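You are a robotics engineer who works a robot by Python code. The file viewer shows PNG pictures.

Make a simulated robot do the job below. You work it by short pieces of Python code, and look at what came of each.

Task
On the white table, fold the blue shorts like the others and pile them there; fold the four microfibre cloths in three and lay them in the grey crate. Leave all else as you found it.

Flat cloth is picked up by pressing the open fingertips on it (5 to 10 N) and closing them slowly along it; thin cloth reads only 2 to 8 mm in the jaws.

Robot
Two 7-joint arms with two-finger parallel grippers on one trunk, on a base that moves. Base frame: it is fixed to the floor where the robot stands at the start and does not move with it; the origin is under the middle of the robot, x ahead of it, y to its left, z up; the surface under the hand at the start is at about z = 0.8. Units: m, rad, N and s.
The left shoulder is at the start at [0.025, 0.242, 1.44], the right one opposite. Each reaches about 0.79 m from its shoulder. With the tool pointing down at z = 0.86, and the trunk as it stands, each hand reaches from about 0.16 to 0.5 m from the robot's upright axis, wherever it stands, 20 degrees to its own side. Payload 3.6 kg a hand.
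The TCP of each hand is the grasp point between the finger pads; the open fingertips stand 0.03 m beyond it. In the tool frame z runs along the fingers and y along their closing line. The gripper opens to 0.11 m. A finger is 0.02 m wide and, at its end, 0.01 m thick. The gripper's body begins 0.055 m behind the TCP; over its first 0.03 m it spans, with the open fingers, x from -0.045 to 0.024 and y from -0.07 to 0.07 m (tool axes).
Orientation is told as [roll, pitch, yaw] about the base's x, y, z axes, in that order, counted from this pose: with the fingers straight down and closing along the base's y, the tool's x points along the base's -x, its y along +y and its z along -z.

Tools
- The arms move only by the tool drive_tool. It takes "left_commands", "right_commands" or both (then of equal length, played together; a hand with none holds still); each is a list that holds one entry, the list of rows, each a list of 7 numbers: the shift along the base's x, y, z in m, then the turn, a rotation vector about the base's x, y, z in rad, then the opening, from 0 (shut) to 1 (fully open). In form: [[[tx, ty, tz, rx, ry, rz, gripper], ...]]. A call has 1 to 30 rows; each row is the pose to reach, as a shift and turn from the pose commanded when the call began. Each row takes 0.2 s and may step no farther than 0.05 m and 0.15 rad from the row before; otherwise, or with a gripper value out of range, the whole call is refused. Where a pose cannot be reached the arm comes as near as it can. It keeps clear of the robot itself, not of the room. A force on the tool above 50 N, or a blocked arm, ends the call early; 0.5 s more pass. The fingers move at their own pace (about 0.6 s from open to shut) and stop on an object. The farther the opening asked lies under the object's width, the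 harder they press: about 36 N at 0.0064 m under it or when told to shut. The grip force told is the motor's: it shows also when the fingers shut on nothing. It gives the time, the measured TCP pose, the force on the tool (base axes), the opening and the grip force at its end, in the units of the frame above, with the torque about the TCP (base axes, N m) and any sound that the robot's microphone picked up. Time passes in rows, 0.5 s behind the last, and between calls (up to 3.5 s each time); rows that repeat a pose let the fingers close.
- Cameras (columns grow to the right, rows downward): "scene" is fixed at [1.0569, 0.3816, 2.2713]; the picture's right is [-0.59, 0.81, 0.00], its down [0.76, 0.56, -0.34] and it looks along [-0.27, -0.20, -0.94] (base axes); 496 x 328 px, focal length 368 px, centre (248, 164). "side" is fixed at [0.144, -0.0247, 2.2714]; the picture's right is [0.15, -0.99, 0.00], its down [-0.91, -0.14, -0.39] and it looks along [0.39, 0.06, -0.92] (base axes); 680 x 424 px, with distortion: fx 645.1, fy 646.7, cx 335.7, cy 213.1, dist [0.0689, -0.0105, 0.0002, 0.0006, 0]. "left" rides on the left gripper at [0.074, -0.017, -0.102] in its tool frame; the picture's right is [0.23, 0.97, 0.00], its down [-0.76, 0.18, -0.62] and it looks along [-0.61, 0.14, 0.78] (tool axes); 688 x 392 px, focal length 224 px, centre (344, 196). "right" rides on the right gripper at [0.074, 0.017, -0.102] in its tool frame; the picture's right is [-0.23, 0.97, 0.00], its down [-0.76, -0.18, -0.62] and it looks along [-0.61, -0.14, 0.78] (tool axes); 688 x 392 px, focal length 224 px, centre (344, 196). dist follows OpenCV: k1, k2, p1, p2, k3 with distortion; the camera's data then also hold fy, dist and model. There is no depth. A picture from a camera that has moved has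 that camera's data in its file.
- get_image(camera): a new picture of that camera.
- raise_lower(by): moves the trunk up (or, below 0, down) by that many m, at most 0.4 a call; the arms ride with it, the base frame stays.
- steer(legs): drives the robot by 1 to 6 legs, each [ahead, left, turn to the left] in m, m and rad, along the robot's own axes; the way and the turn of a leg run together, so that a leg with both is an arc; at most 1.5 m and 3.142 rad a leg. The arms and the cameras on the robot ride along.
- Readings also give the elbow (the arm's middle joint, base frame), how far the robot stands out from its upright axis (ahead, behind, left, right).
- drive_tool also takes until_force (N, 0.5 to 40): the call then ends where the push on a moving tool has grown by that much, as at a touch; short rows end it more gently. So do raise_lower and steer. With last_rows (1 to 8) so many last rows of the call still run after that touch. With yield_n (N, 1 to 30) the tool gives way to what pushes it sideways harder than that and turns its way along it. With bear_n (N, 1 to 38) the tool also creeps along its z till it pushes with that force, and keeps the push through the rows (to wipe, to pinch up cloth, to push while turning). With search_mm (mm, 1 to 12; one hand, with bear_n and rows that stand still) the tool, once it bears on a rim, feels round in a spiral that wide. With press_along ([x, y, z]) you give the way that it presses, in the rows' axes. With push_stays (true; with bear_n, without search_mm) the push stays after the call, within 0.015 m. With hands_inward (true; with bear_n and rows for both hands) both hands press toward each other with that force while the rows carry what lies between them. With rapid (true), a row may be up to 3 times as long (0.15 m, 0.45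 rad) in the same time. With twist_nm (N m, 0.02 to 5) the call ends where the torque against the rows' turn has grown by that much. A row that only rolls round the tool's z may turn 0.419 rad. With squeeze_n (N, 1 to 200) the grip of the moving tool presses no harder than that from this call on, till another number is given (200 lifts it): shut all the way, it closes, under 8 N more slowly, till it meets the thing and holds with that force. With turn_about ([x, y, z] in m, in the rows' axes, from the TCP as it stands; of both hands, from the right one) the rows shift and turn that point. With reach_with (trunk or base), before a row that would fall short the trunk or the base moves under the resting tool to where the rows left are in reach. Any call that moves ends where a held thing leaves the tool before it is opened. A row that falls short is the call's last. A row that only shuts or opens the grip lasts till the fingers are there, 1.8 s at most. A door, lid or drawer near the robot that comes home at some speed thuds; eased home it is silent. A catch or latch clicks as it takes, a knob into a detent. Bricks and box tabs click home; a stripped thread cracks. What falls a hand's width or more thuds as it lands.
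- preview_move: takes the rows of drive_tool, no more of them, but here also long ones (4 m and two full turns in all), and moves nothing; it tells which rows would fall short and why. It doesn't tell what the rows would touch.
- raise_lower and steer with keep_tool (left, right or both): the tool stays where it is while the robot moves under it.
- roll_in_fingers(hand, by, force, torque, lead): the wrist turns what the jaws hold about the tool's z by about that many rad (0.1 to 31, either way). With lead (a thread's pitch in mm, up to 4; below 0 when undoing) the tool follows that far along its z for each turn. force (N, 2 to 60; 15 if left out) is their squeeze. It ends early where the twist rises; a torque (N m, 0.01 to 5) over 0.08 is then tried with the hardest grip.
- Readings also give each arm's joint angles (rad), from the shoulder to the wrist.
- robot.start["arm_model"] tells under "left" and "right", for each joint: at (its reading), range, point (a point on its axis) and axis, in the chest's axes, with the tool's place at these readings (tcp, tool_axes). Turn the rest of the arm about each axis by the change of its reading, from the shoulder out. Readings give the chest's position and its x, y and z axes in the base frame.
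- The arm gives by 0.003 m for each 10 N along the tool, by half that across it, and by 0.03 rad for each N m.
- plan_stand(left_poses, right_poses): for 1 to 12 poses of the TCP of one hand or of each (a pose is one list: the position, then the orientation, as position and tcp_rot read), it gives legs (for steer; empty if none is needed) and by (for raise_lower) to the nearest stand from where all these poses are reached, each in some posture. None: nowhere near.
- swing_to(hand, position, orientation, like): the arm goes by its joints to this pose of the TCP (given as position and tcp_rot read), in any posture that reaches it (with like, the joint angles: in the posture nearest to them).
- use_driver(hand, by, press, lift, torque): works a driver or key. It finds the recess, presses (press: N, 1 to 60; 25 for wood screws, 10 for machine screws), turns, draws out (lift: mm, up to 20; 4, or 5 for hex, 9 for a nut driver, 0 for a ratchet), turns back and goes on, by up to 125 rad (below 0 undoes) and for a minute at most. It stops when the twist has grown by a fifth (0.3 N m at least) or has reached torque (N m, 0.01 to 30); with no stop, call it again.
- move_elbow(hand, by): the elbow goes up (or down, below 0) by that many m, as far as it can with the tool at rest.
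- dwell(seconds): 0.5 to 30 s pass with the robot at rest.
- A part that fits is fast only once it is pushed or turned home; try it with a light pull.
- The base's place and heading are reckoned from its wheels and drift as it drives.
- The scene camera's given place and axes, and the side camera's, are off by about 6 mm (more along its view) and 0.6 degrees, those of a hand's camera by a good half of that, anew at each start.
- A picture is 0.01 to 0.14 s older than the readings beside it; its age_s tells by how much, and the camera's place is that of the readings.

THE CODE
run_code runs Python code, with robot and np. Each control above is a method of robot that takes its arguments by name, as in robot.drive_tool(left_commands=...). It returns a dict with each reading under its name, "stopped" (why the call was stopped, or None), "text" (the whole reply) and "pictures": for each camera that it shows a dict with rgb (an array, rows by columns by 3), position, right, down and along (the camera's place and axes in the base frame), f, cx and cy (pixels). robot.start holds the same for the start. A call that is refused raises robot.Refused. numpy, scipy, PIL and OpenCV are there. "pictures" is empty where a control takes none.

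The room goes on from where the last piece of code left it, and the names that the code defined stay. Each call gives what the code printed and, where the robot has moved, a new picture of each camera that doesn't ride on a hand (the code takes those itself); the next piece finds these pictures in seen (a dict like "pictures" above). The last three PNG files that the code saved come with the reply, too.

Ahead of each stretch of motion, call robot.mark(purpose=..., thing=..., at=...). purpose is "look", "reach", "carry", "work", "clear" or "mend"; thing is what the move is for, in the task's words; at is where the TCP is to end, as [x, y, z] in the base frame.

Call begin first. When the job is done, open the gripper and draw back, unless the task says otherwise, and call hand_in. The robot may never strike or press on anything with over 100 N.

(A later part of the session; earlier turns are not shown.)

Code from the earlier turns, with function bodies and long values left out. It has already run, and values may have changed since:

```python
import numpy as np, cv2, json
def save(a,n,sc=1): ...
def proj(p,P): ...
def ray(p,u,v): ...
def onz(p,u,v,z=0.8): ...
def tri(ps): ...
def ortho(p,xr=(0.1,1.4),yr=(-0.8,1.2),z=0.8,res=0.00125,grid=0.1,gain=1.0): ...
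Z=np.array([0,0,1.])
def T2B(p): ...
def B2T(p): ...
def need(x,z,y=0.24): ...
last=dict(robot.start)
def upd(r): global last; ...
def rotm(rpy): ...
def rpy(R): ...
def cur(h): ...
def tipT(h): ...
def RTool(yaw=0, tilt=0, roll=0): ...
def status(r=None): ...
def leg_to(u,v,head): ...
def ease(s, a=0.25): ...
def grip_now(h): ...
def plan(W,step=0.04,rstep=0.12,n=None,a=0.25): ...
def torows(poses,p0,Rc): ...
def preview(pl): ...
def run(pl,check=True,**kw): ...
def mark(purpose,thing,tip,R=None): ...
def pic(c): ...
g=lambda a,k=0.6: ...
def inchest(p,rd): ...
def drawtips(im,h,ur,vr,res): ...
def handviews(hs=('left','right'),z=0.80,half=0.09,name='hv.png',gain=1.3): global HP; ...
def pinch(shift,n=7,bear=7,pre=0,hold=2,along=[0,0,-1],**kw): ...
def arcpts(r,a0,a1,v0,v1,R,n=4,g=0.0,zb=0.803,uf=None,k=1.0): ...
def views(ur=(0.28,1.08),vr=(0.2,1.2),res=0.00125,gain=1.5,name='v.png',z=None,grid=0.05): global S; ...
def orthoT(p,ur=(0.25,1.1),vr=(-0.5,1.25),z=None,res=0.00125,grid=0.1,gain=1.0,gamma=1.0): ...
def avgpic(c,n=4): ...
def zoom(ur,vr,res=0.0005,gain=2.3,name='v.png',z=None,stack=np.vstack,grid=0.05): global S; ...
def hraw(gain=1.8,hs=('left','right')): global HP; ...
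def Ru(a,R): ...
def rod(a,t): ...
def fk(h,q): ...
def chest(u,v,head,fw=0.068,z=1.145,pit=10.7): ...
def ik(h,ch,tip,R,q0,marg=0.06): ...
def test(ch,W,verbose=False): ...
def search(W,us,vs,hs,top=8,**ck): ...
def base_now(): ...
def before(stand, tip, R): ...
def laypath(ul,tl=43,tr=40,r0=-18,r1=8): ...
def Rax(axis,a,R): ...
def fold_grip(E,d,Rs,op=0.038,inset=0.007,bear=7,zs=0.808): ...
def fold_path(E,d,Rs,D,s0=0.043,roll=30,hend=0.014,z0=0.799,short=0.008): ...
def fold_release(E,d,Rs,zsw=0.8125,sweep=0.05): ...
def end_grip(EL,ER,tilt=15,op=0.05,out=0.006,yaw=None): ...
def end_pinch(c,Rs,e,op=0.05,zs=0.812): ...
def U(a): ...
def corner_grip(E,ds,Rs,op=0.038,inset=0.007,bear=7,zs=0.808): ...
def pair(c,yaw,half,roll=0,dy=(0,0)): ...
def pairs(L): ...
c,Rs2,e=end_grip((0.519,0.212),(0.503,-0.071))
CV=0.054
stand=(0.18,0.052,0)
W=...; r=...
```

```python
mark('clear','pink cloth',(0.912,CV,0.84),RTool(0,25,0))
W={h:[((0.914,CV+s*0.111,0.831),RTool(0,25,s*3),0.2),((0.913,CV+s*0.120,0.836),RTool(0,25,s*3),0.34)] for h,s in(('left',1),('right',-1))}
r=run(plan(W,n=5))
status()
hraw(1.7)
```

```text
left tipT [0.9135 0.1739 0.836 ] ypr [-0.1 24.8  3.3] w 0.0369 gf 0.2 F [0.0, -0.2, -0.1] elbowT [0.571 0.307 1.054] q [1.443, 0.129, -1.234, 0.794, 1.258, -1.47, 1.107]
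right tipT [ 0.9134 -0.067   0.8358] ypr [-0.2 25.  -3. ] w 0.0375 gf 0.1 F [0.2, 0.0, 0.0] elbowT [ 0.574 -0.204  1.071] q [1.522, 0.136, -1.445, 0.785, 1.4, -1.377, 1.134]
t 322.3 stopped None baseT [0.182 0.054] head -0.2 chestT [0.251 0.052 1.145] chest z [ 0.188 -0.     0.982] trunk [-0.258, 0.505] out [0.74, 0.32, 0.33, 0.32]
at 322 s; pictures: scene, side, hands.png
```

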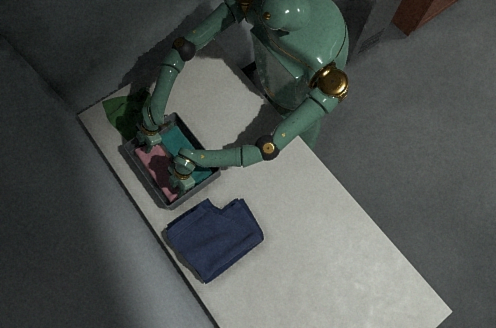

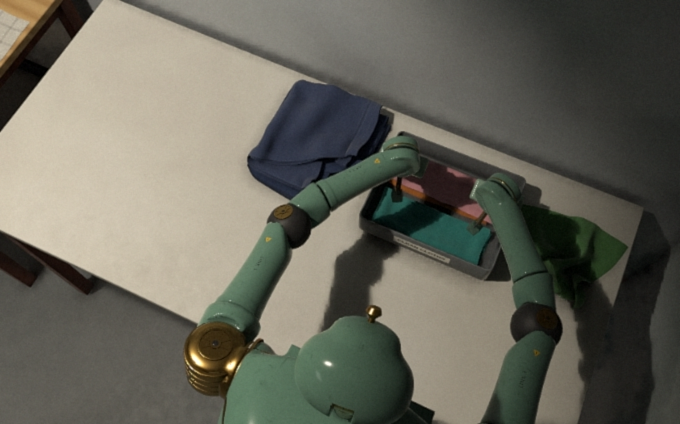

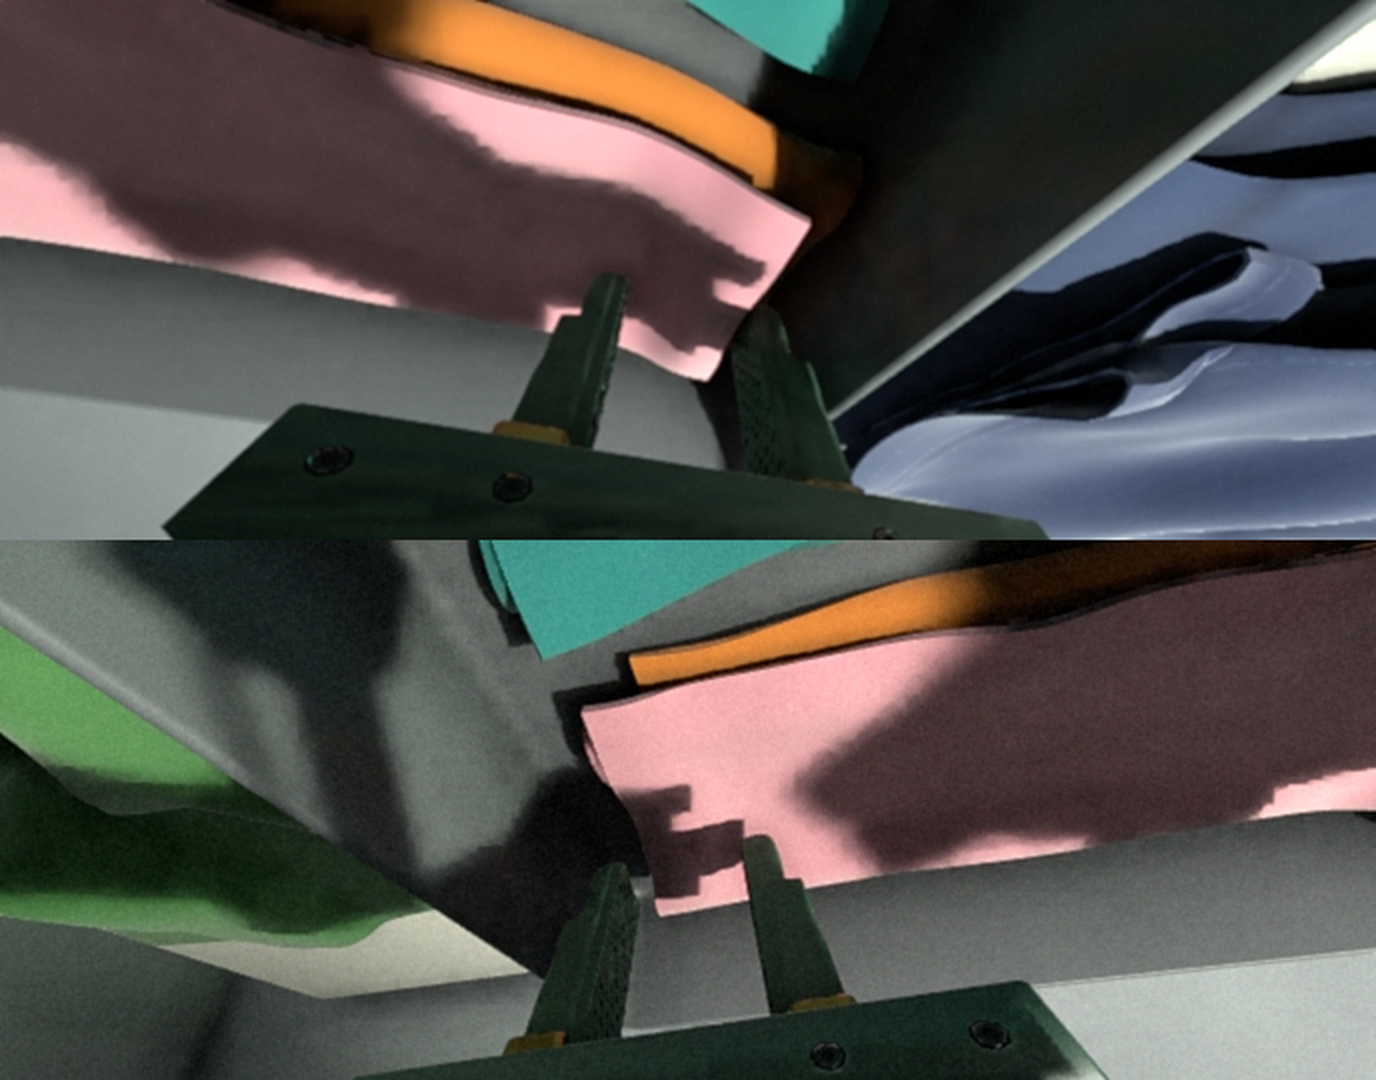

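```python
stand=(0.175,0.058,-22)
W={'right':[((0.775,-0.275,0.90),RTool(-5,15,0)),((0.79,-0.275,0.80),RTool(-5,15,0)),((0.62,-0.265,0.815),RTool(-5,10,0)),((0.46,-0.235,0.815),RTool(-10,5,0)),((0.64,-0.34,0.80),RTool(85))],
   'left':[((0.60,0.02,0.92),RTool(-90)),((0.64,-0.14,0.80),RTool(-95))]}
print(test(chest(*stand),W,True))
```

```text
right [ 0.775 -0.275  0.9  ] err 0.000 [ 1.6   0.2  -1.35  0.97  1.73 -1.68  0.97] [ 0.44 -0.35  1.1 ]
right [ 0.79  -0.275  0.8  ] err 0.000 [ 1.46  0.06 -1.35  0.66  1.56 -1.43  0.72] [ 0.45 -0.3   1.06]
right [ 0.62  -0.265  0.815] err 0.000 [ 1.4   0.59 -1.45  1.72  1.66 -1.7   1.36] [ 0.35 -0.43  1.05]
right [ 0.46  -0.235  0.815] err 0.000 [ 1.38  0.83 -1.58  2.31  1.68 -1.82  1.85] [ 0.29 -0.48  1.06]
right [ 0.64 -0.34  0.8 ] err 0.000 [ 1.37  0.52 -1.32  1.32  1.83 -1.86 -0.52] [ 0.36 -0.42  1.04]
left [0.6  0.02 0.92] err 0.000 [ 1.53  0.63 -1.33  2.13  2.25 -2.2   1.06] [0.65 0.3  1.09]
left [ 0.64 -0.14  0.8 ] err 0.000 [ 1.24  0.09 -1.24  1.36  1.73 -2.11  0.6 ] [0.6  0.15 1.  ]
0.00015073776353008607
at 322 s; pictures: none, as the robot has not moved
```

```python
mark('reach','green cloth',(0.79,-0.275,0.805),RTool(-5,15,0))
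pr_,Rr=before(stand,(0.772,-0.272,0.915),RTool(-5,15,0))
pl_,Rl=before(stand,(0.62,0.02,0.93),RTool(-90))
print(pr_,pl_)
W={'left':[((0.912,0.174,0.855),RTool(0,25,3),0.34),((0.89,0.172,0.915),RTool(-5,22,0),0.34),((0.75,0.175,0.94),RTool(-35,12,0),0.36),(pl_,Rl,0.38)],
   'right':[((0.912,-0.067,0.855),RTool(0,25,-3),0.34),((0.895,-0.063,0.905),RTool(3,23,0),0.34),((0.87,-0.048,0.917),RTool(11,18,0),0.55),(pr_,Rr,0.72)]}
pl=plan(W,step=0.03,rstep=0.13,a=0.2)
r=run(pl)
if r and not r['stopped']:
    r=upd(robot.steer(legs=[leg_to(*stand)]))
status()
handviews(hs=('right',),z=0.81,half=0.14,gain=2.0)
zoom((0.66,1.04),(-0.44,0.26),res=0.0007,gain=1.7,z=0.815,stack=np.vstack,name='crate.png')
```

```text
[ 0.85910464 -0.02978151  0.915     ] [0.60937188 0.1846982  0.93      ]
left tipT [0.6204 0.018  0.9303] ypr [-90.2  -0.   -0.1] w 0.0399 gf 0.0 F [-0.2, -0.2, -0.1] elbowT [0.652 0.301 1.099] q [1.573, 0.649, -1.321, 2.075, 2.279, -2.196, 0.988]
right tipT [ 0.7708 -0.2745  0.9154] ypr [-5. 15. -0.] w 0.0795 gf 0.1 F [0.1, -0.2, 0.0] elbowT [ 0.437 -0.352  1.11 ] q [1.642, 0.209, -1.375, 1.009, 1.78, -1.705, 1.004]
t 327.6 stopped None baseT [0.175 0.055] head -22.3 chestT [0.238 0.029 1.144] chest z [ 0.175 -0.071  0.982] trunk [-0.258, 0.505] out [0.7, 0.3, 0.48, 0.35]
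at 328 s; pictures: scene, side, hv.png, crate.png
```

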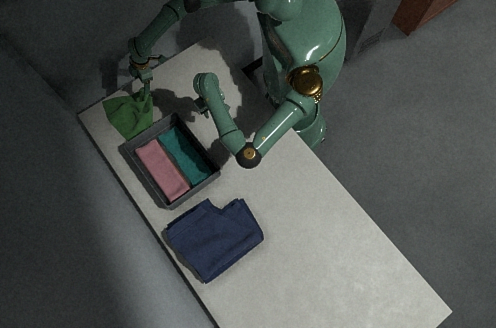

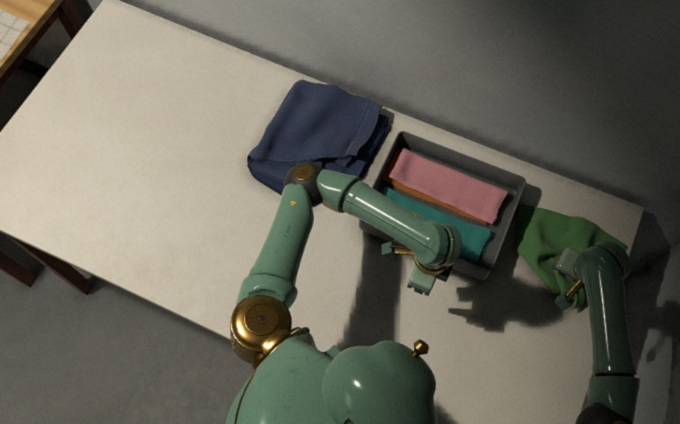

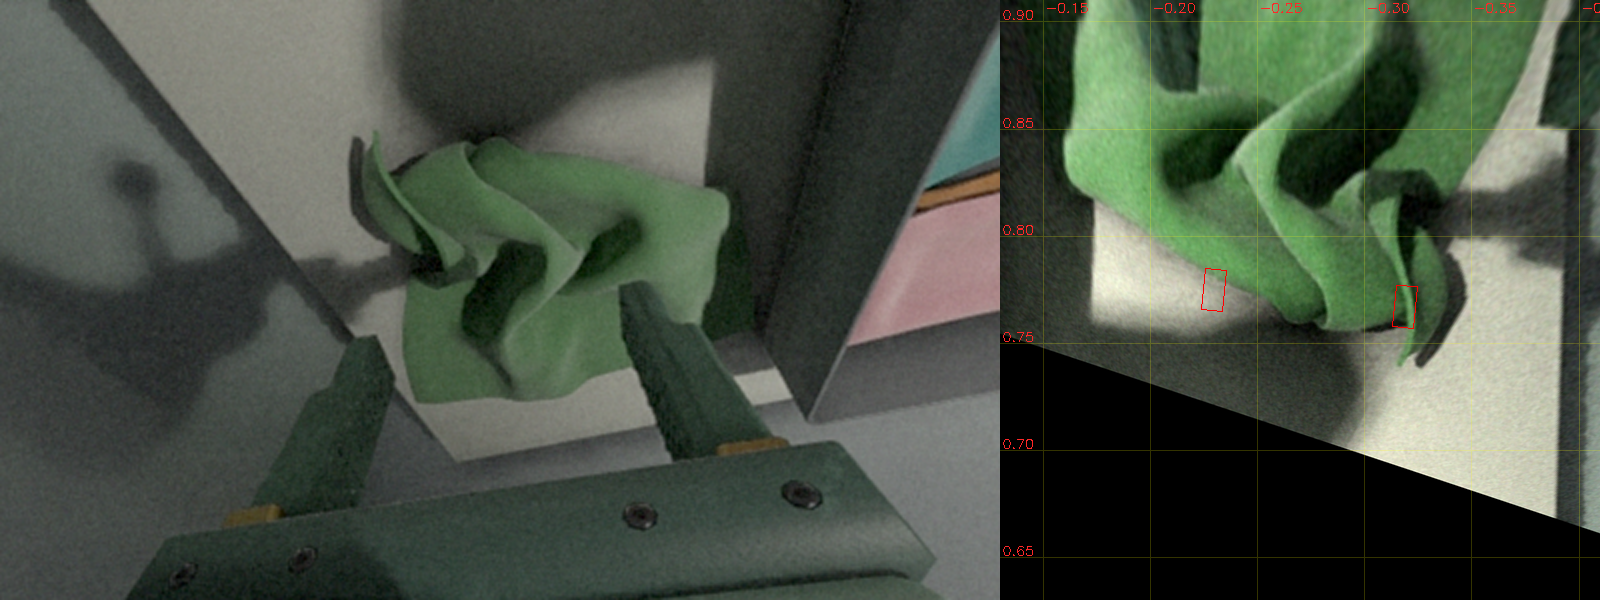

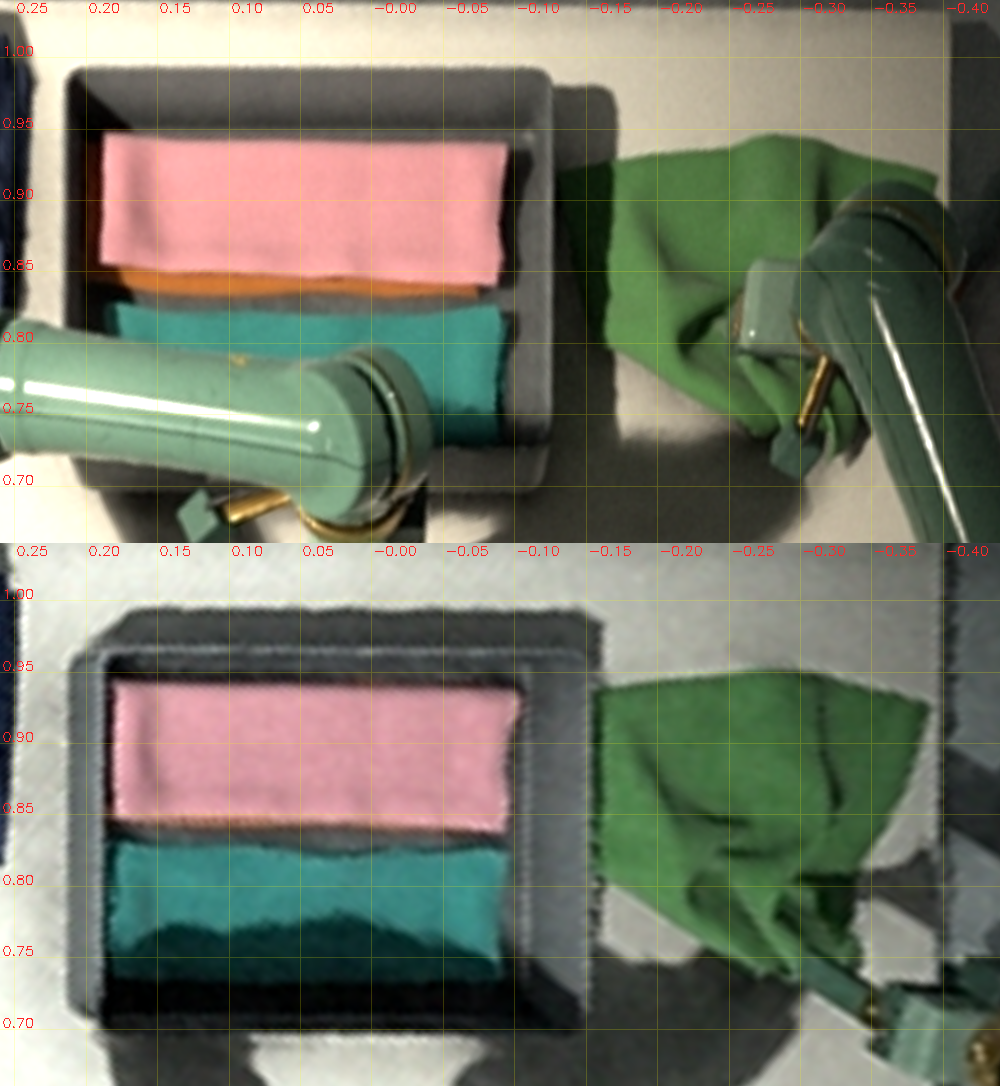

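```python
Rg=RTool(-5,15,0)
r=run(plan({'right':[((0.785,-0.268,0.86),Rg,0.6),((0.797,-0.268,0.814),Rg,0.6)]},step=0.02))
r=pinch({'right':np.zeros(3)},n=5,bear=5,pre=3,hold=3)
status()
if last['right_width']>0.003:
    mark('carry','green cloth',(0.475,-0.215,0.815),RTool(-12,5,0))
    W={'right':[((0.785,-0.268,0.816),Rg,0),((0.64,-0.258,0.817),RTool(-7,10,0),0),((0.55,-0.238,0.816),RTool(-10,7,0),0),((0.485,-0.213,0.815),RTool(-12,5,0),0)]}
    r=run(plan(W,step=0.022))
    status()
handviews(hs=('right',),z=0.80,half=0.2,gain=2.0)
zoom((0.36,0.86),(-0.44,0.06),res=0.0007,gain=2.0,z=0.80,stack=np.hstack)
```

```text
left tipT [0.62   0.0184 0.9305] ypr [-90.2  -0.   -0.1] w 0.0399 gf 0.1 F [-0.2, -0.2, -0.2] elbowT [0.652 0.301 1.099] q [1.573, 0.649, -1.321, 2.075, 2.279, -2.196, 0.988]
right tipT [ 0.7972 -0.2673  0.8124] ypr [-4.9 14.9 -0.1] w 0.0078 gf 19.6 F [0.1, 0.8, 4.8] elbowT [ 0.455 -0.289  1.065] q [1.496, 0.002, -1.367, 0.592, 1.592, -1.438, 0.709]
t 338.1 stopped None baseT [0.175 0.055] head -22.3 chestT [0.238 0.03  1.145] chest z [ 0.174 -0.071  0.982] trunk [-0.258, 0.505] out [0.72, 0.3, 0.48, 0.3]
left tipT [0.6202 0.0183 0.9304] ypr [-90.2  -0.   -0.1] w 0.0399 gf 0.1 F [-0.3, -0.1, -0.1] elbowT [0.652 0.301 1.099] q [1.573, 0.649, -1.321, 2.075, 2.279, -2.196, 0.988]
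right tipT [ 0.4843 -0.2137  0.8136] ypr [-11.9   5.2  -0.2] w 0.0078 gf 18.8 F [0.8, -0.5, 3.3] elbowT [ 0.323 -0.459  1.059] q [1.442, 0.702, -1.627, 2.224, 1.695, -1.808, 1.932]
t 342.1 stopped None baseT [0.175 0.055] head -22.3 chestT [0.238 0.03  1.145] chest z [ 0.174 -0.071  0.982] trunk [-0.258, 0.505] out [0.49, 0.3, 0.48, 0.48]
at 343 s; pictures: scene, side, hv.png, v.png
```

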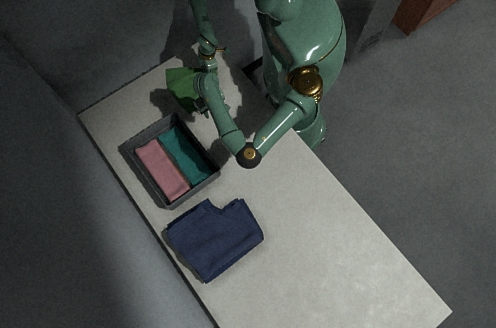

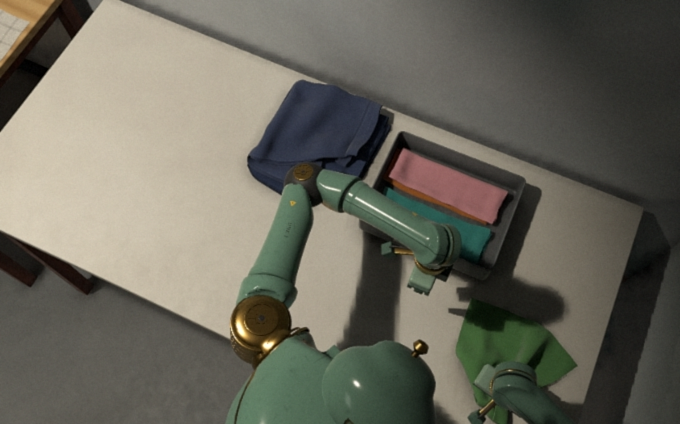

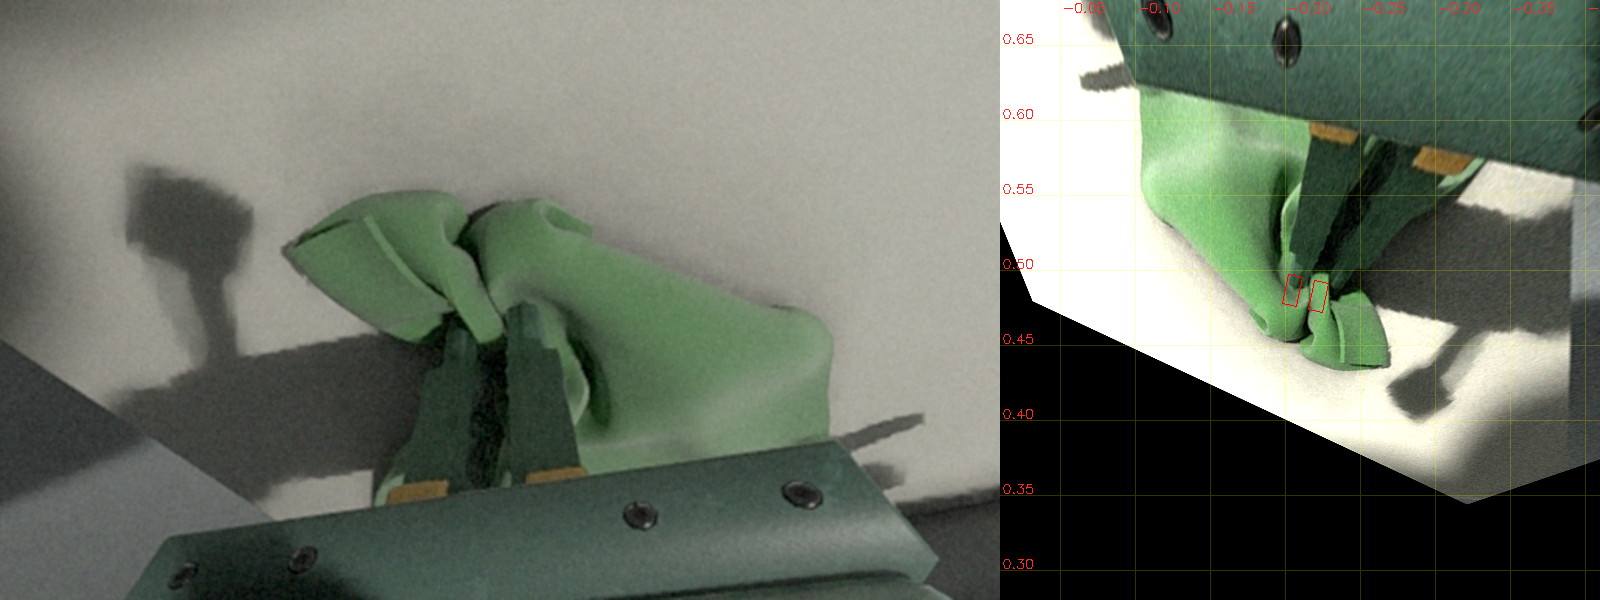

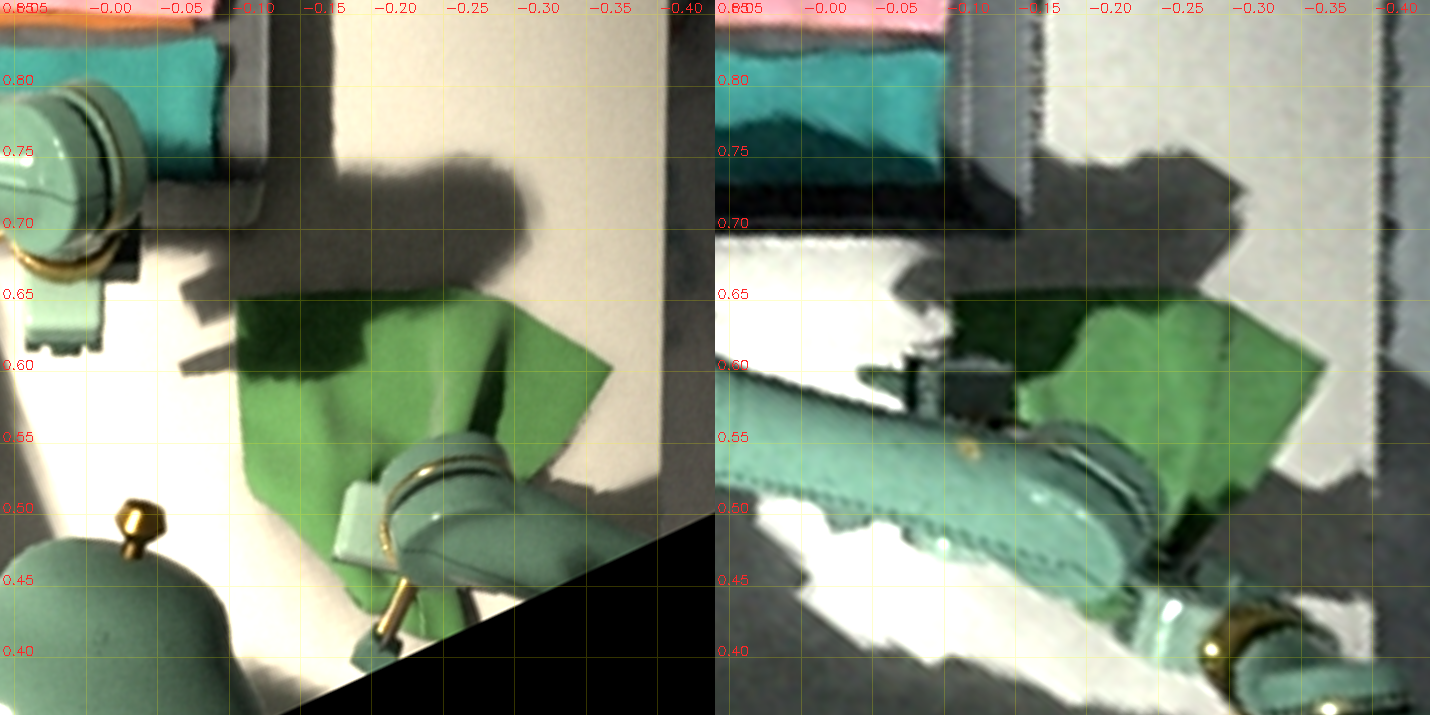

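```python
C=np.array([0.666,-0.095,0]);D_=np.array([0.618,-0.360,0]);nC,nD=2,-34
Eg={'left':C+U(nC-90)*0.023,'right':D_+U(nD+90)*0.023}
Rg={'left':RTool(-90+nC),'right':RTool(90+nD)}
dg={'left':-U(nC),'right':-U(nD)}
mark('reach','green cloth',(0.625,-0.222,0.80))
hl=Eg['left']+dg['left']*0.026+Z*0.86;hr=Eg['right']+dg['right']*0.026+Z*0.86
t=tipT('left')
W={'left':[(t,None,None),(t+[0,-0.005,0],None,None),((0.63,-0.06,0.91),RTool(-89),0.38),(hl,Rg['left'],0.38)],
   'right':[((0.484,-0.214,0.818),RTool(-12,5,0),0.38),((0.488,-0.217,0.86),RTool(-8,5,0),0.38),((0.555,-0.285,0.88),RTool(28,2,0),0.38),(hr,Rg['right'],0.38)]}
W['right'][0]=((0.484,-0.214,0.826),RTool(-12,5,0),0.38)
pl=plan(W,step=0.018,rstep=0.12,a=0.3)
print([round(x[2],2) for x in pl['right']][:6],[round(B2T(x[0])[2]-0.03,3) for x in pl['right']][:6])
# open first, while barely rising
p0,R0_=cur('right');pl0,Rl0=cur('left')
pl['right']=[(p0+[0,0,0.001],R0_,0.25),(p0+[0,0,0.003],R0_,0.38)]+[(p,R,0.38) for p,R,g in pl['right'][1:]]
pl['left']=[(pl0,Rl0,0.38)]*2+pl['left'][1:]
r=run(pl)
status()
handviews(z=0.799,half=0.09,gain=1.8)
```

```text
[np.float64(0.1), np.float64(0.3), np.float64(0.38), np.float64(0.38), np.float64(0.38), np.float64(0.38)] [np.float64(0.817), np.float64(0.823), np.float64(0.835), np.float64(0.853), np.float64(0.863), np.float64(0.869)]
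left tipT [ 0.6408 -0.1192  0.8601] ypr [-88.2  -0.    0. ] w 0.0399 gf 0.1 F [-0.1, -0.1, 0.0] elbowT [0.636 0.168 1.048] q [1.436, 0.211, -1.337, 1.538, 1.977, -2.128, 0.848]
right tipT [ 0.6098 -0.3265  0.8586] ypr [55.7  0.2  0.1] w 0.0417 gf 0.0 F [0.0, 0.0, 0.3] elbowT [ 0.346 -0.446  1.069] q [1.466, 0.621, -1.333, 1.569, 1.995, -1.997, 0.213]
t 346.3 stopped None baseT [0.175 0.055] head -22.3 chestT [0.238 0.029 1.144] chest z [ 0.175 -0.072  0.982] trunk [-0.258, 0.505] out [0.61, 0.3, 0.35, 0.47]
at 346 s; pictures: scene, side, hv.png
```

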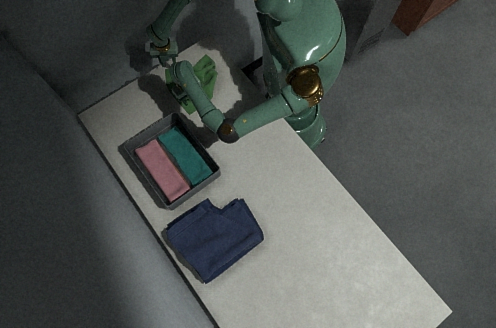

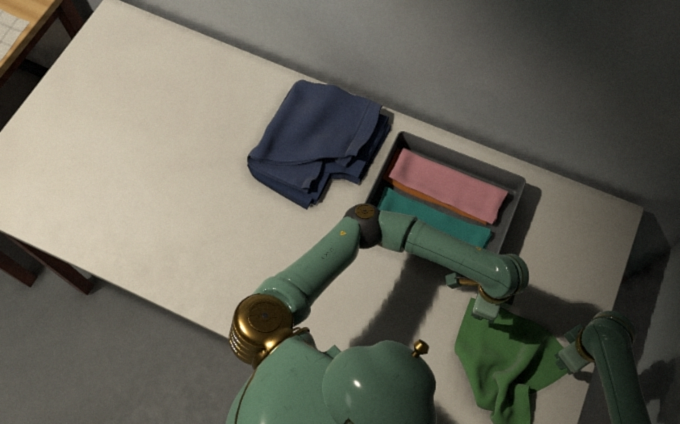

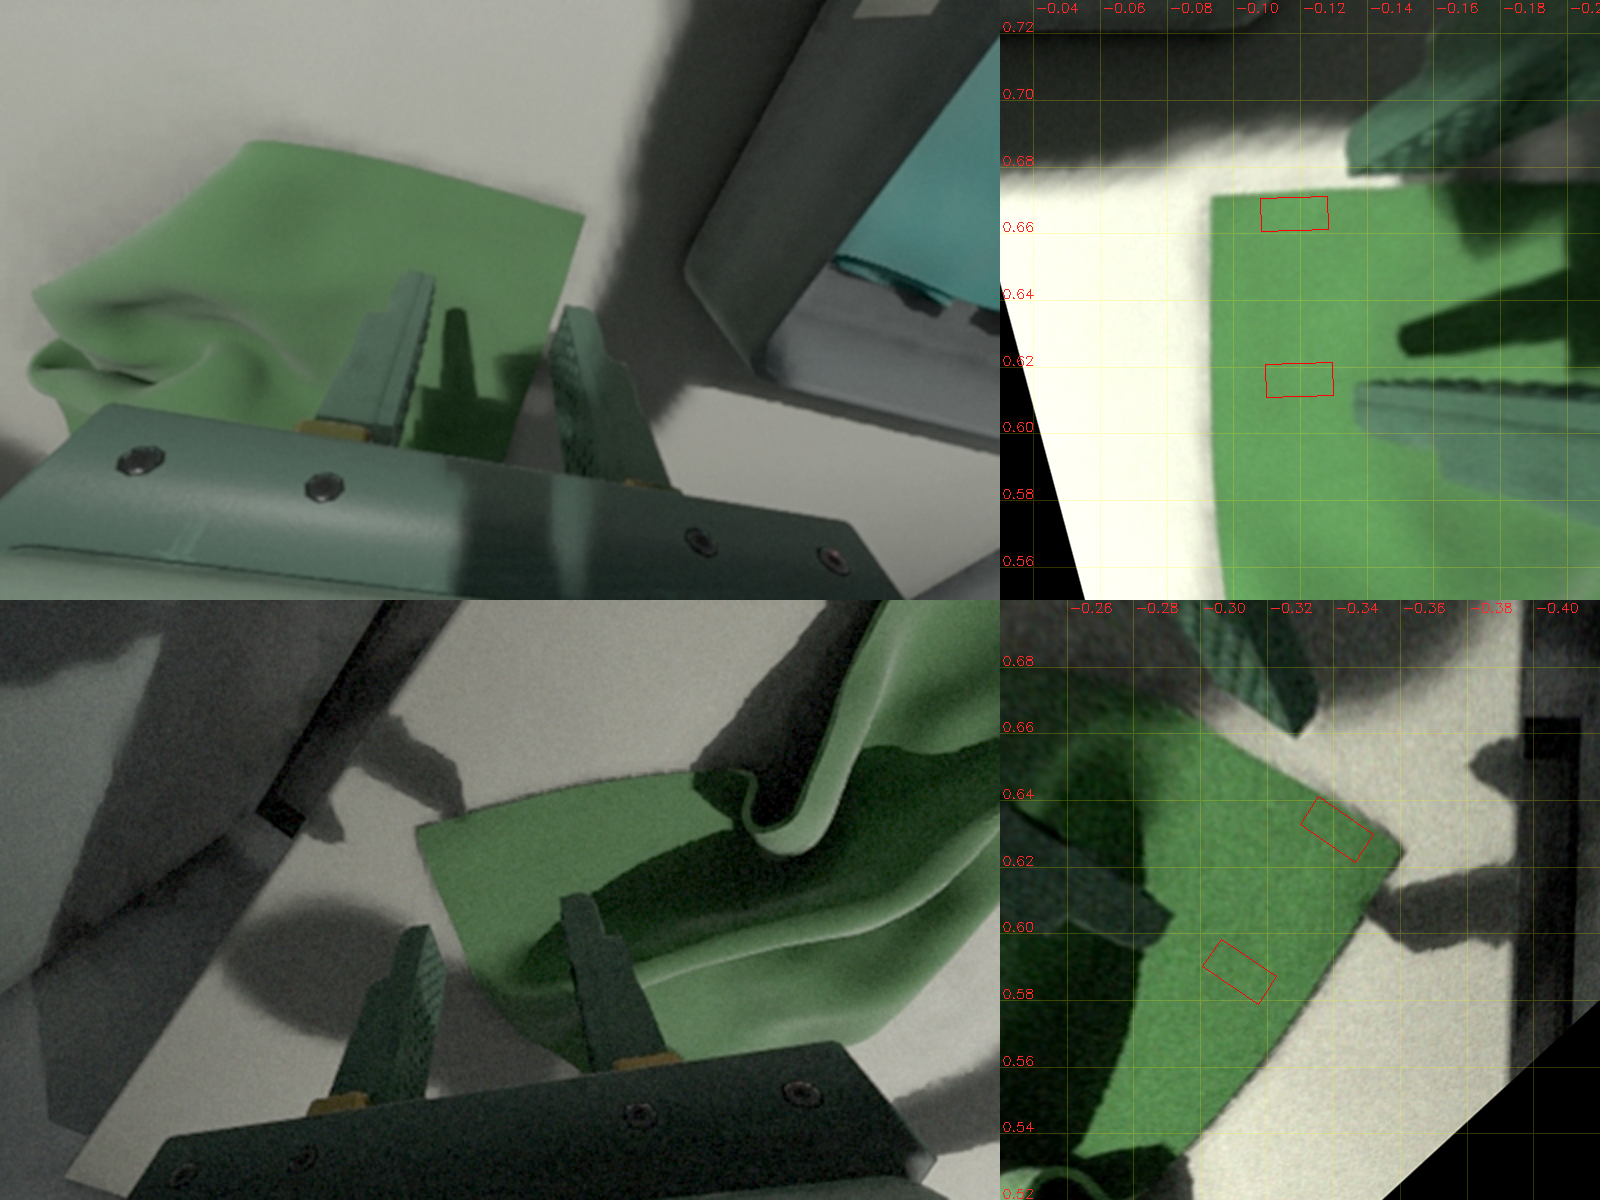

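```python
C=np.array([0.671,-0.094,0]);D_=np.array([0.625,-0.361,0]);nC,nD=2,-34
Eg={'left':C+U(nC-90)*0.023,'right':D_+U(nD+90)*0.023}
Rg={'left':RTool(-90+nC),'right':RTool(90+nD)}
r=corner_grip(Eg,dg,Rg)
status()
HP={h:avgpic(h,3) for h in('left','right')}
a=HP['left']['rgb'][80:210,240:470];b=HP['right']['rgb'][80:210,220:450]
save(np.vstack([np.clip(a*1.5,0,255),np.clip(b*2.2,0,255)]),'hands.png',4)
```

```text
{'left': (0.0051, 6.8, np.float64(0.7979)), 'right': (0.0057, 4.5, np.float64(0.7984))} []
left tipT [ 0.6296 -0.1184  0.7979] ypr [-87.8  -0.1   0.3] w 0.0051 gf 6.8 F [1.5, 0.6, 8.7] elbowT [0.618 0.17  1.005] q [1.286, 0.194, -1.339, 1.51, 1.78, -2.047, 0.782]
right tipT [ 0.6029 -0.3177  0.7984] ypr [55.9 -0.2 -0.2] w 0.0057 gf 4.5 F [0.8, -1.6, 5.9] elbowT [ 0.34  -0.438  1.035] q [1.337, 0.6, -1.34, 1.552, 1.822, -1.88, 0.154]
t 350.8 stopped None baseT [0.175 0.055] head -22.3 chestT [0.237 0.03  1.144] chest z [ 0.174 -0.071  0.982] trunk [-0.258, 0.505] out [0.6, 0.3, 0.34, 0.47]
at 351 s; pictures: scene, side, hands.png
```

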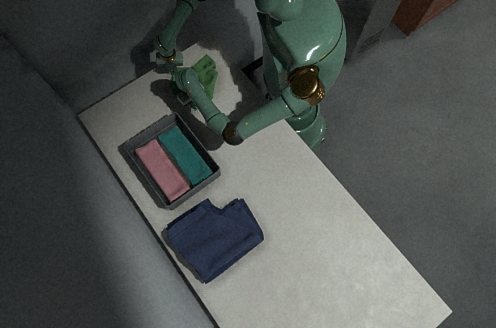

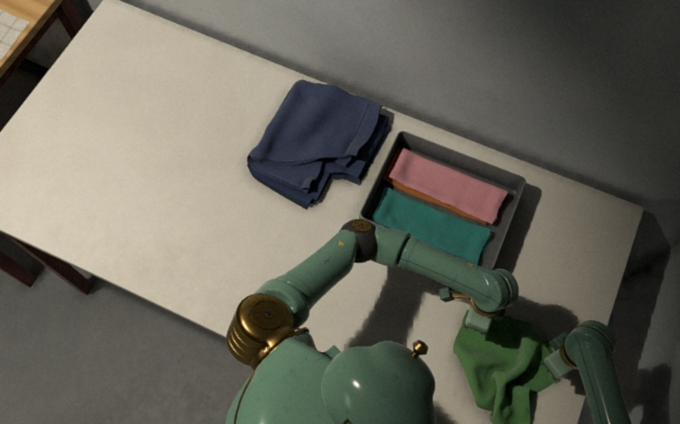

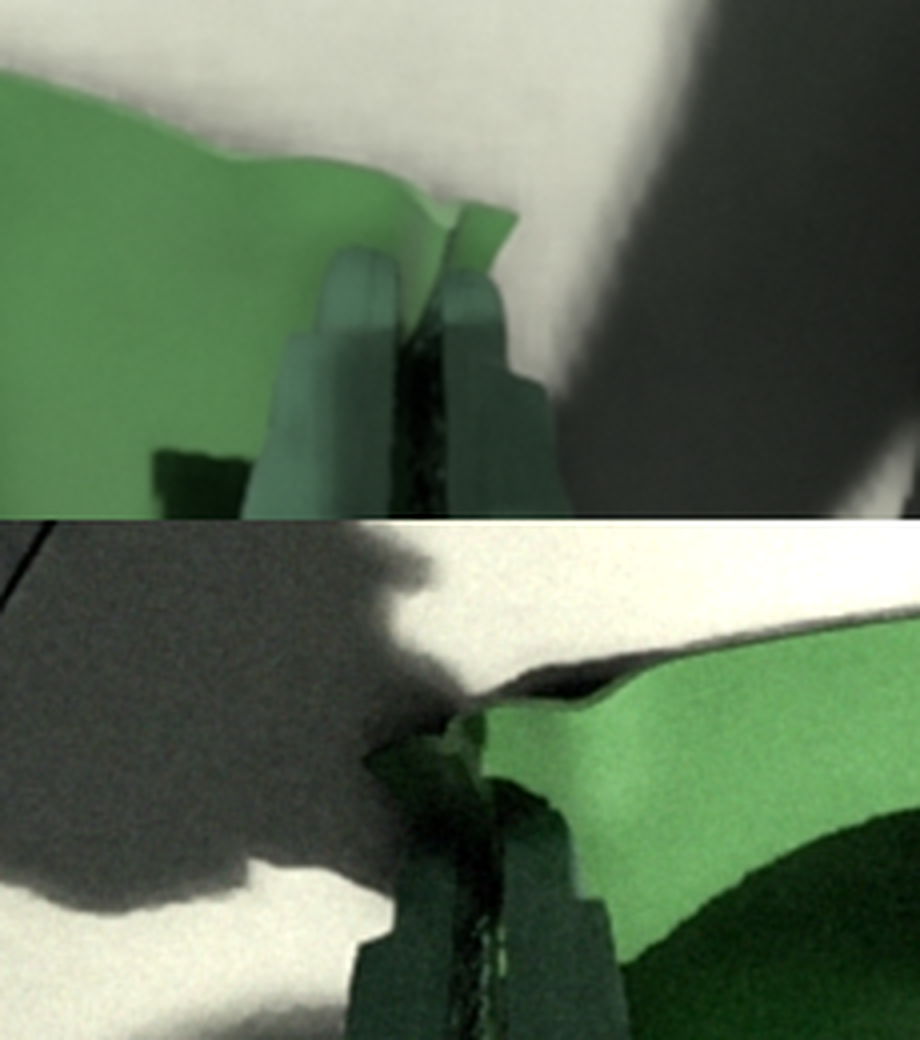

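```python
u0,v0,h0=base_now()
stand=(0.05,0.08,0)
cend=np.array([u0,v0,0])+U(h0)*0.38+Z*1.075
c0=(tipT('left')+tipT('right'))/2;print(c0,cend)
W=pairs([(c0+[-0.003,0.001,0.03],-8,0.102,0,(7,-21)),((0.59,-0.205,0.90),-12,0.111,0,(3,-7)),((0.565,-0.175,0.98),-17,0.115),((0.545,-0.13,1.045),-21,0.1155),(cend,h0,0.1155)])
pl=plan(W,step=0.022,rstep=0.09)
mark('carry','green cloth',(0.43,0.08,1.075))
r=run(pl)
status()
if r and not r['stopped'] and min(last[h+'_width'] for h in('left','right'))>0.002:
    r=upd(robot.steer(legs=[leg_to(*stand)]))
    status()
HP={h:avgpic(h,2) for h in('left','right')}
a=HP['left']['rgb'][20:210,220:470];b=HP['right']['rgb'][20:210,220:470]
save(np.hstack([np.clip(a*1.4,0,255),np.clip(b*1.7,0,255)]),'hands.png',3)
S={c:avgpic(c,3) for c in('side','scene')}
save(np.clip(S['scene']['rgb'][:200,130:370]*1.8,0,255),'scene.png',5)
```

```text
[ 0.61626649 -0.21805807  0.79815035] [ 0.52653513 -0.08927735  1.075     ]
left tipT [0.5699 0.0175 1.0724] ypr [-112.3   -0.    -0.3] w 0.0045 gf 5.4 F [-0.5, -0.5, -0.1] elbowT [0.649 0.284 1.212] q [1.991, 0.586, -1.295, 2.082, 2.786, -2.288, 0.831]
right tipT [ 0.4819 -0.1956  1.0724] ypr [68.  -0.1  0.3] w 0.0039 gf 36.1 F [0.3, 0.1, 0.1] elbowT [ 0.339 -0.442  1.241] q [2.122, 0.614, -1.44, 2.089, 2.731, -2.119, 0.679]
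t 355.1 stopped None baseT [0.175 0.055] head -22.3 chestT [0.238 0.03  1.145] chest z [ 0.174 -0.071  0.982] trunk [-0.258, 0.505] out [0.44, 0.3, 0.46, 0.46]
left tipT [0.431  0.1931 1.0724] ypr [-90.5  -0.   -0.3] w 0.0045 gf 5.2 F [-0.4, -0.5, -0.2] elbowT [0.407 0.47  1.212] q [1.991, 0.588, -1.295, 2.084, 2.786, -2.288, 0.831]
right tipT [ 0.4296 -0.0379  1.0725] ypr [89.7 -0.1  0.2] w 0.0039 gf 36.2 F [0.2, 0.5, -0.1] elbowT [ 0.389 -0.319  1.241] q [2.122, 0.616, -1.44, 2.087, 2.731, -2.119, 0.679]
t 357.0 stopped None baseT [0.048 0.081] head -0.2 chestT [0.119 0.08  1.145] chest z [ 0.188 -0.001  0.982] trunk [-0.258, 0.505] out [0.44, 0.32, 0.46, 0.46]
at 358 s; pictures: scene, side, hands.png, scene.png
```

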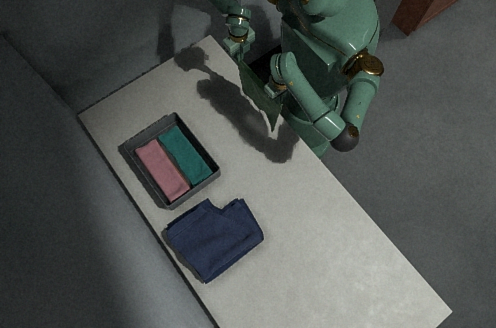

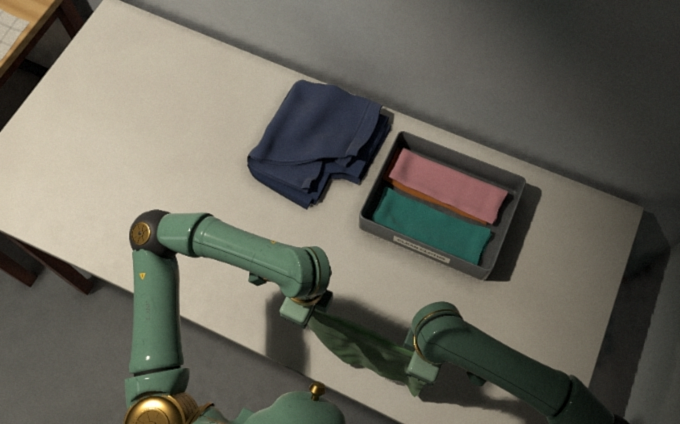

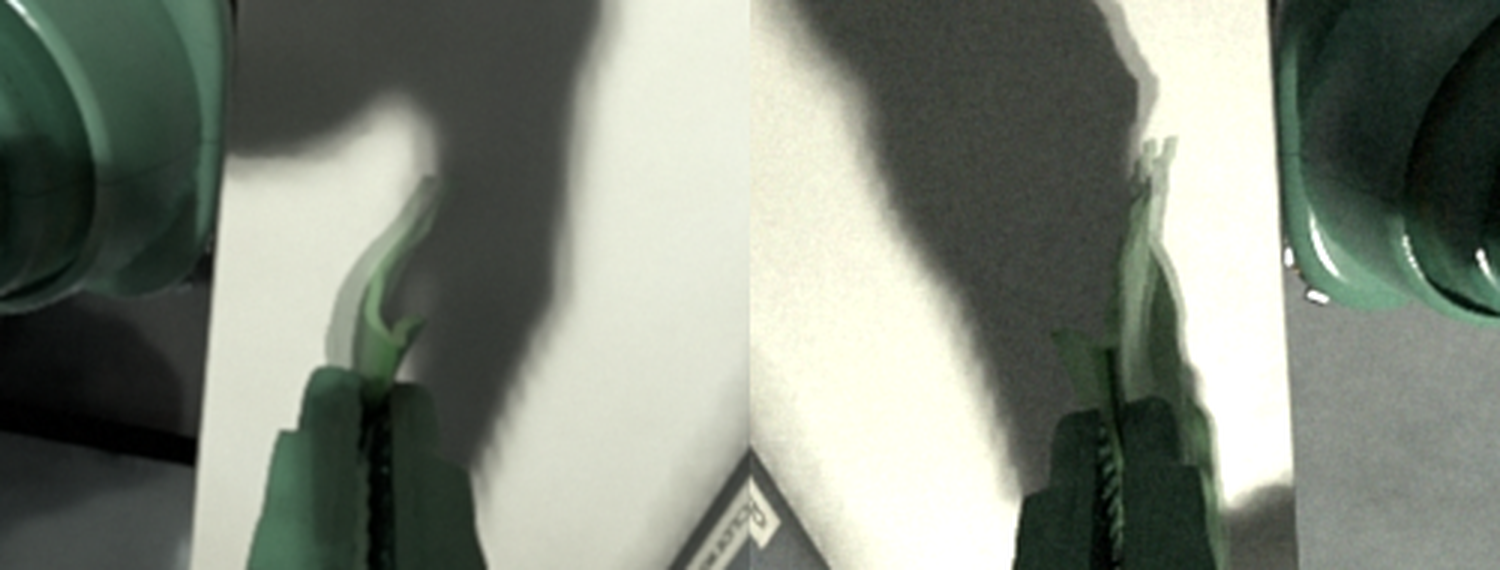

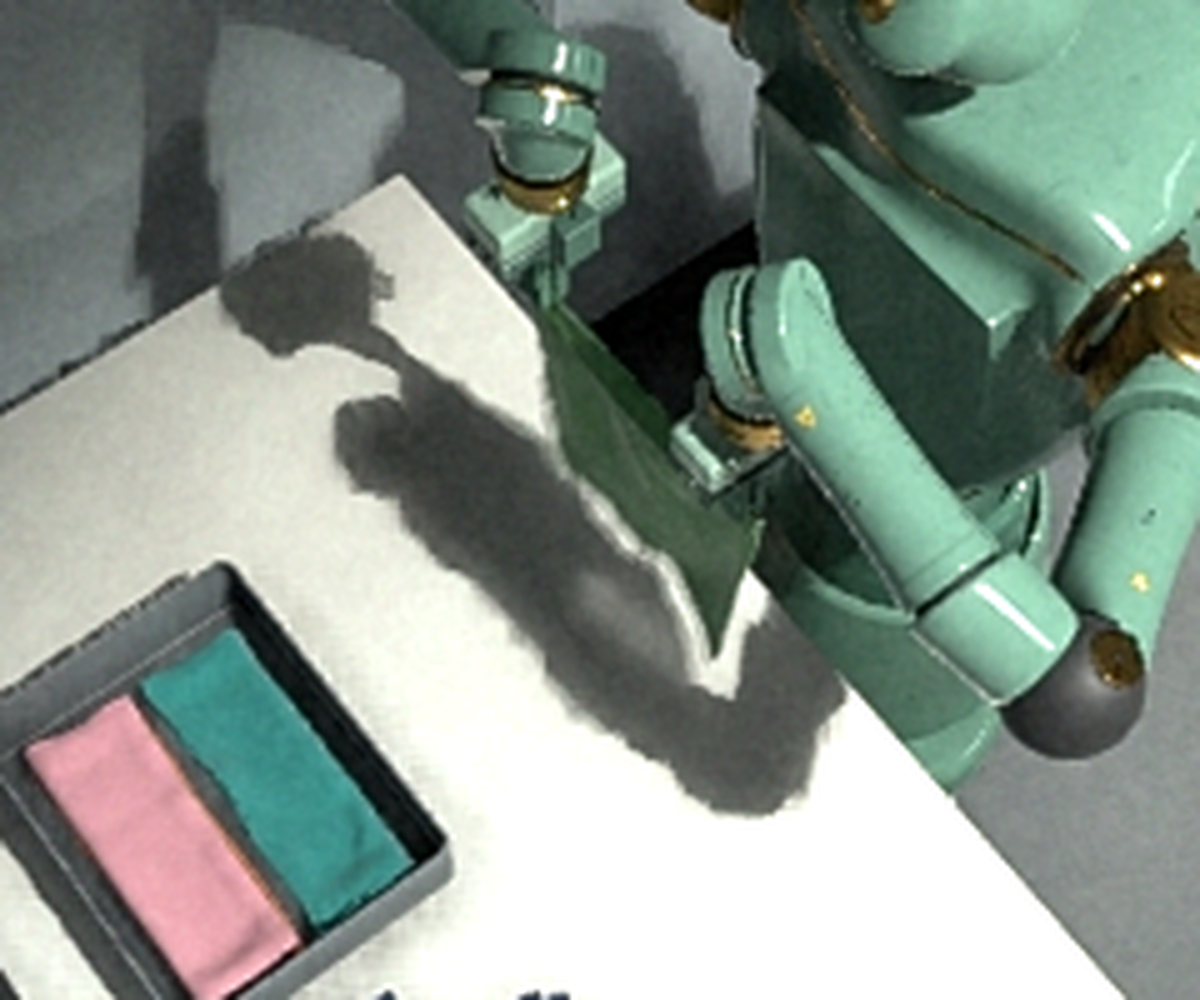

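```python
S={c:avgpic(c,3) for c in('side','scene')}
HP={h:avgpic(h,2) for h in('left','right')}
a=HP['left']['rgb'][20:210,220:470];b=HP['right']['rgb'][20:210,220:470]
save(np.hstack([np.clip(a*1.4,0,255),np.clip(b*1.7,0,255)]),'hands.png',3)
a=cv2.resize(np.clip(S['scene']['rgb'][40:150,210:320]*2.2,0,255),(770,770),interpolation=cv2.INTER_CUBIC)
b=cv2.resize(np.clip(S['side']['rgb'][270:424,286:440]*2.4,0,255),(770,770),interpolation=cv2.INTER_CUBIC)
save(np.clip(np.hstack([a,b]),0,255),'scene.png')
```

```text
at 361 s; pictures: hands.png, scene.png
```

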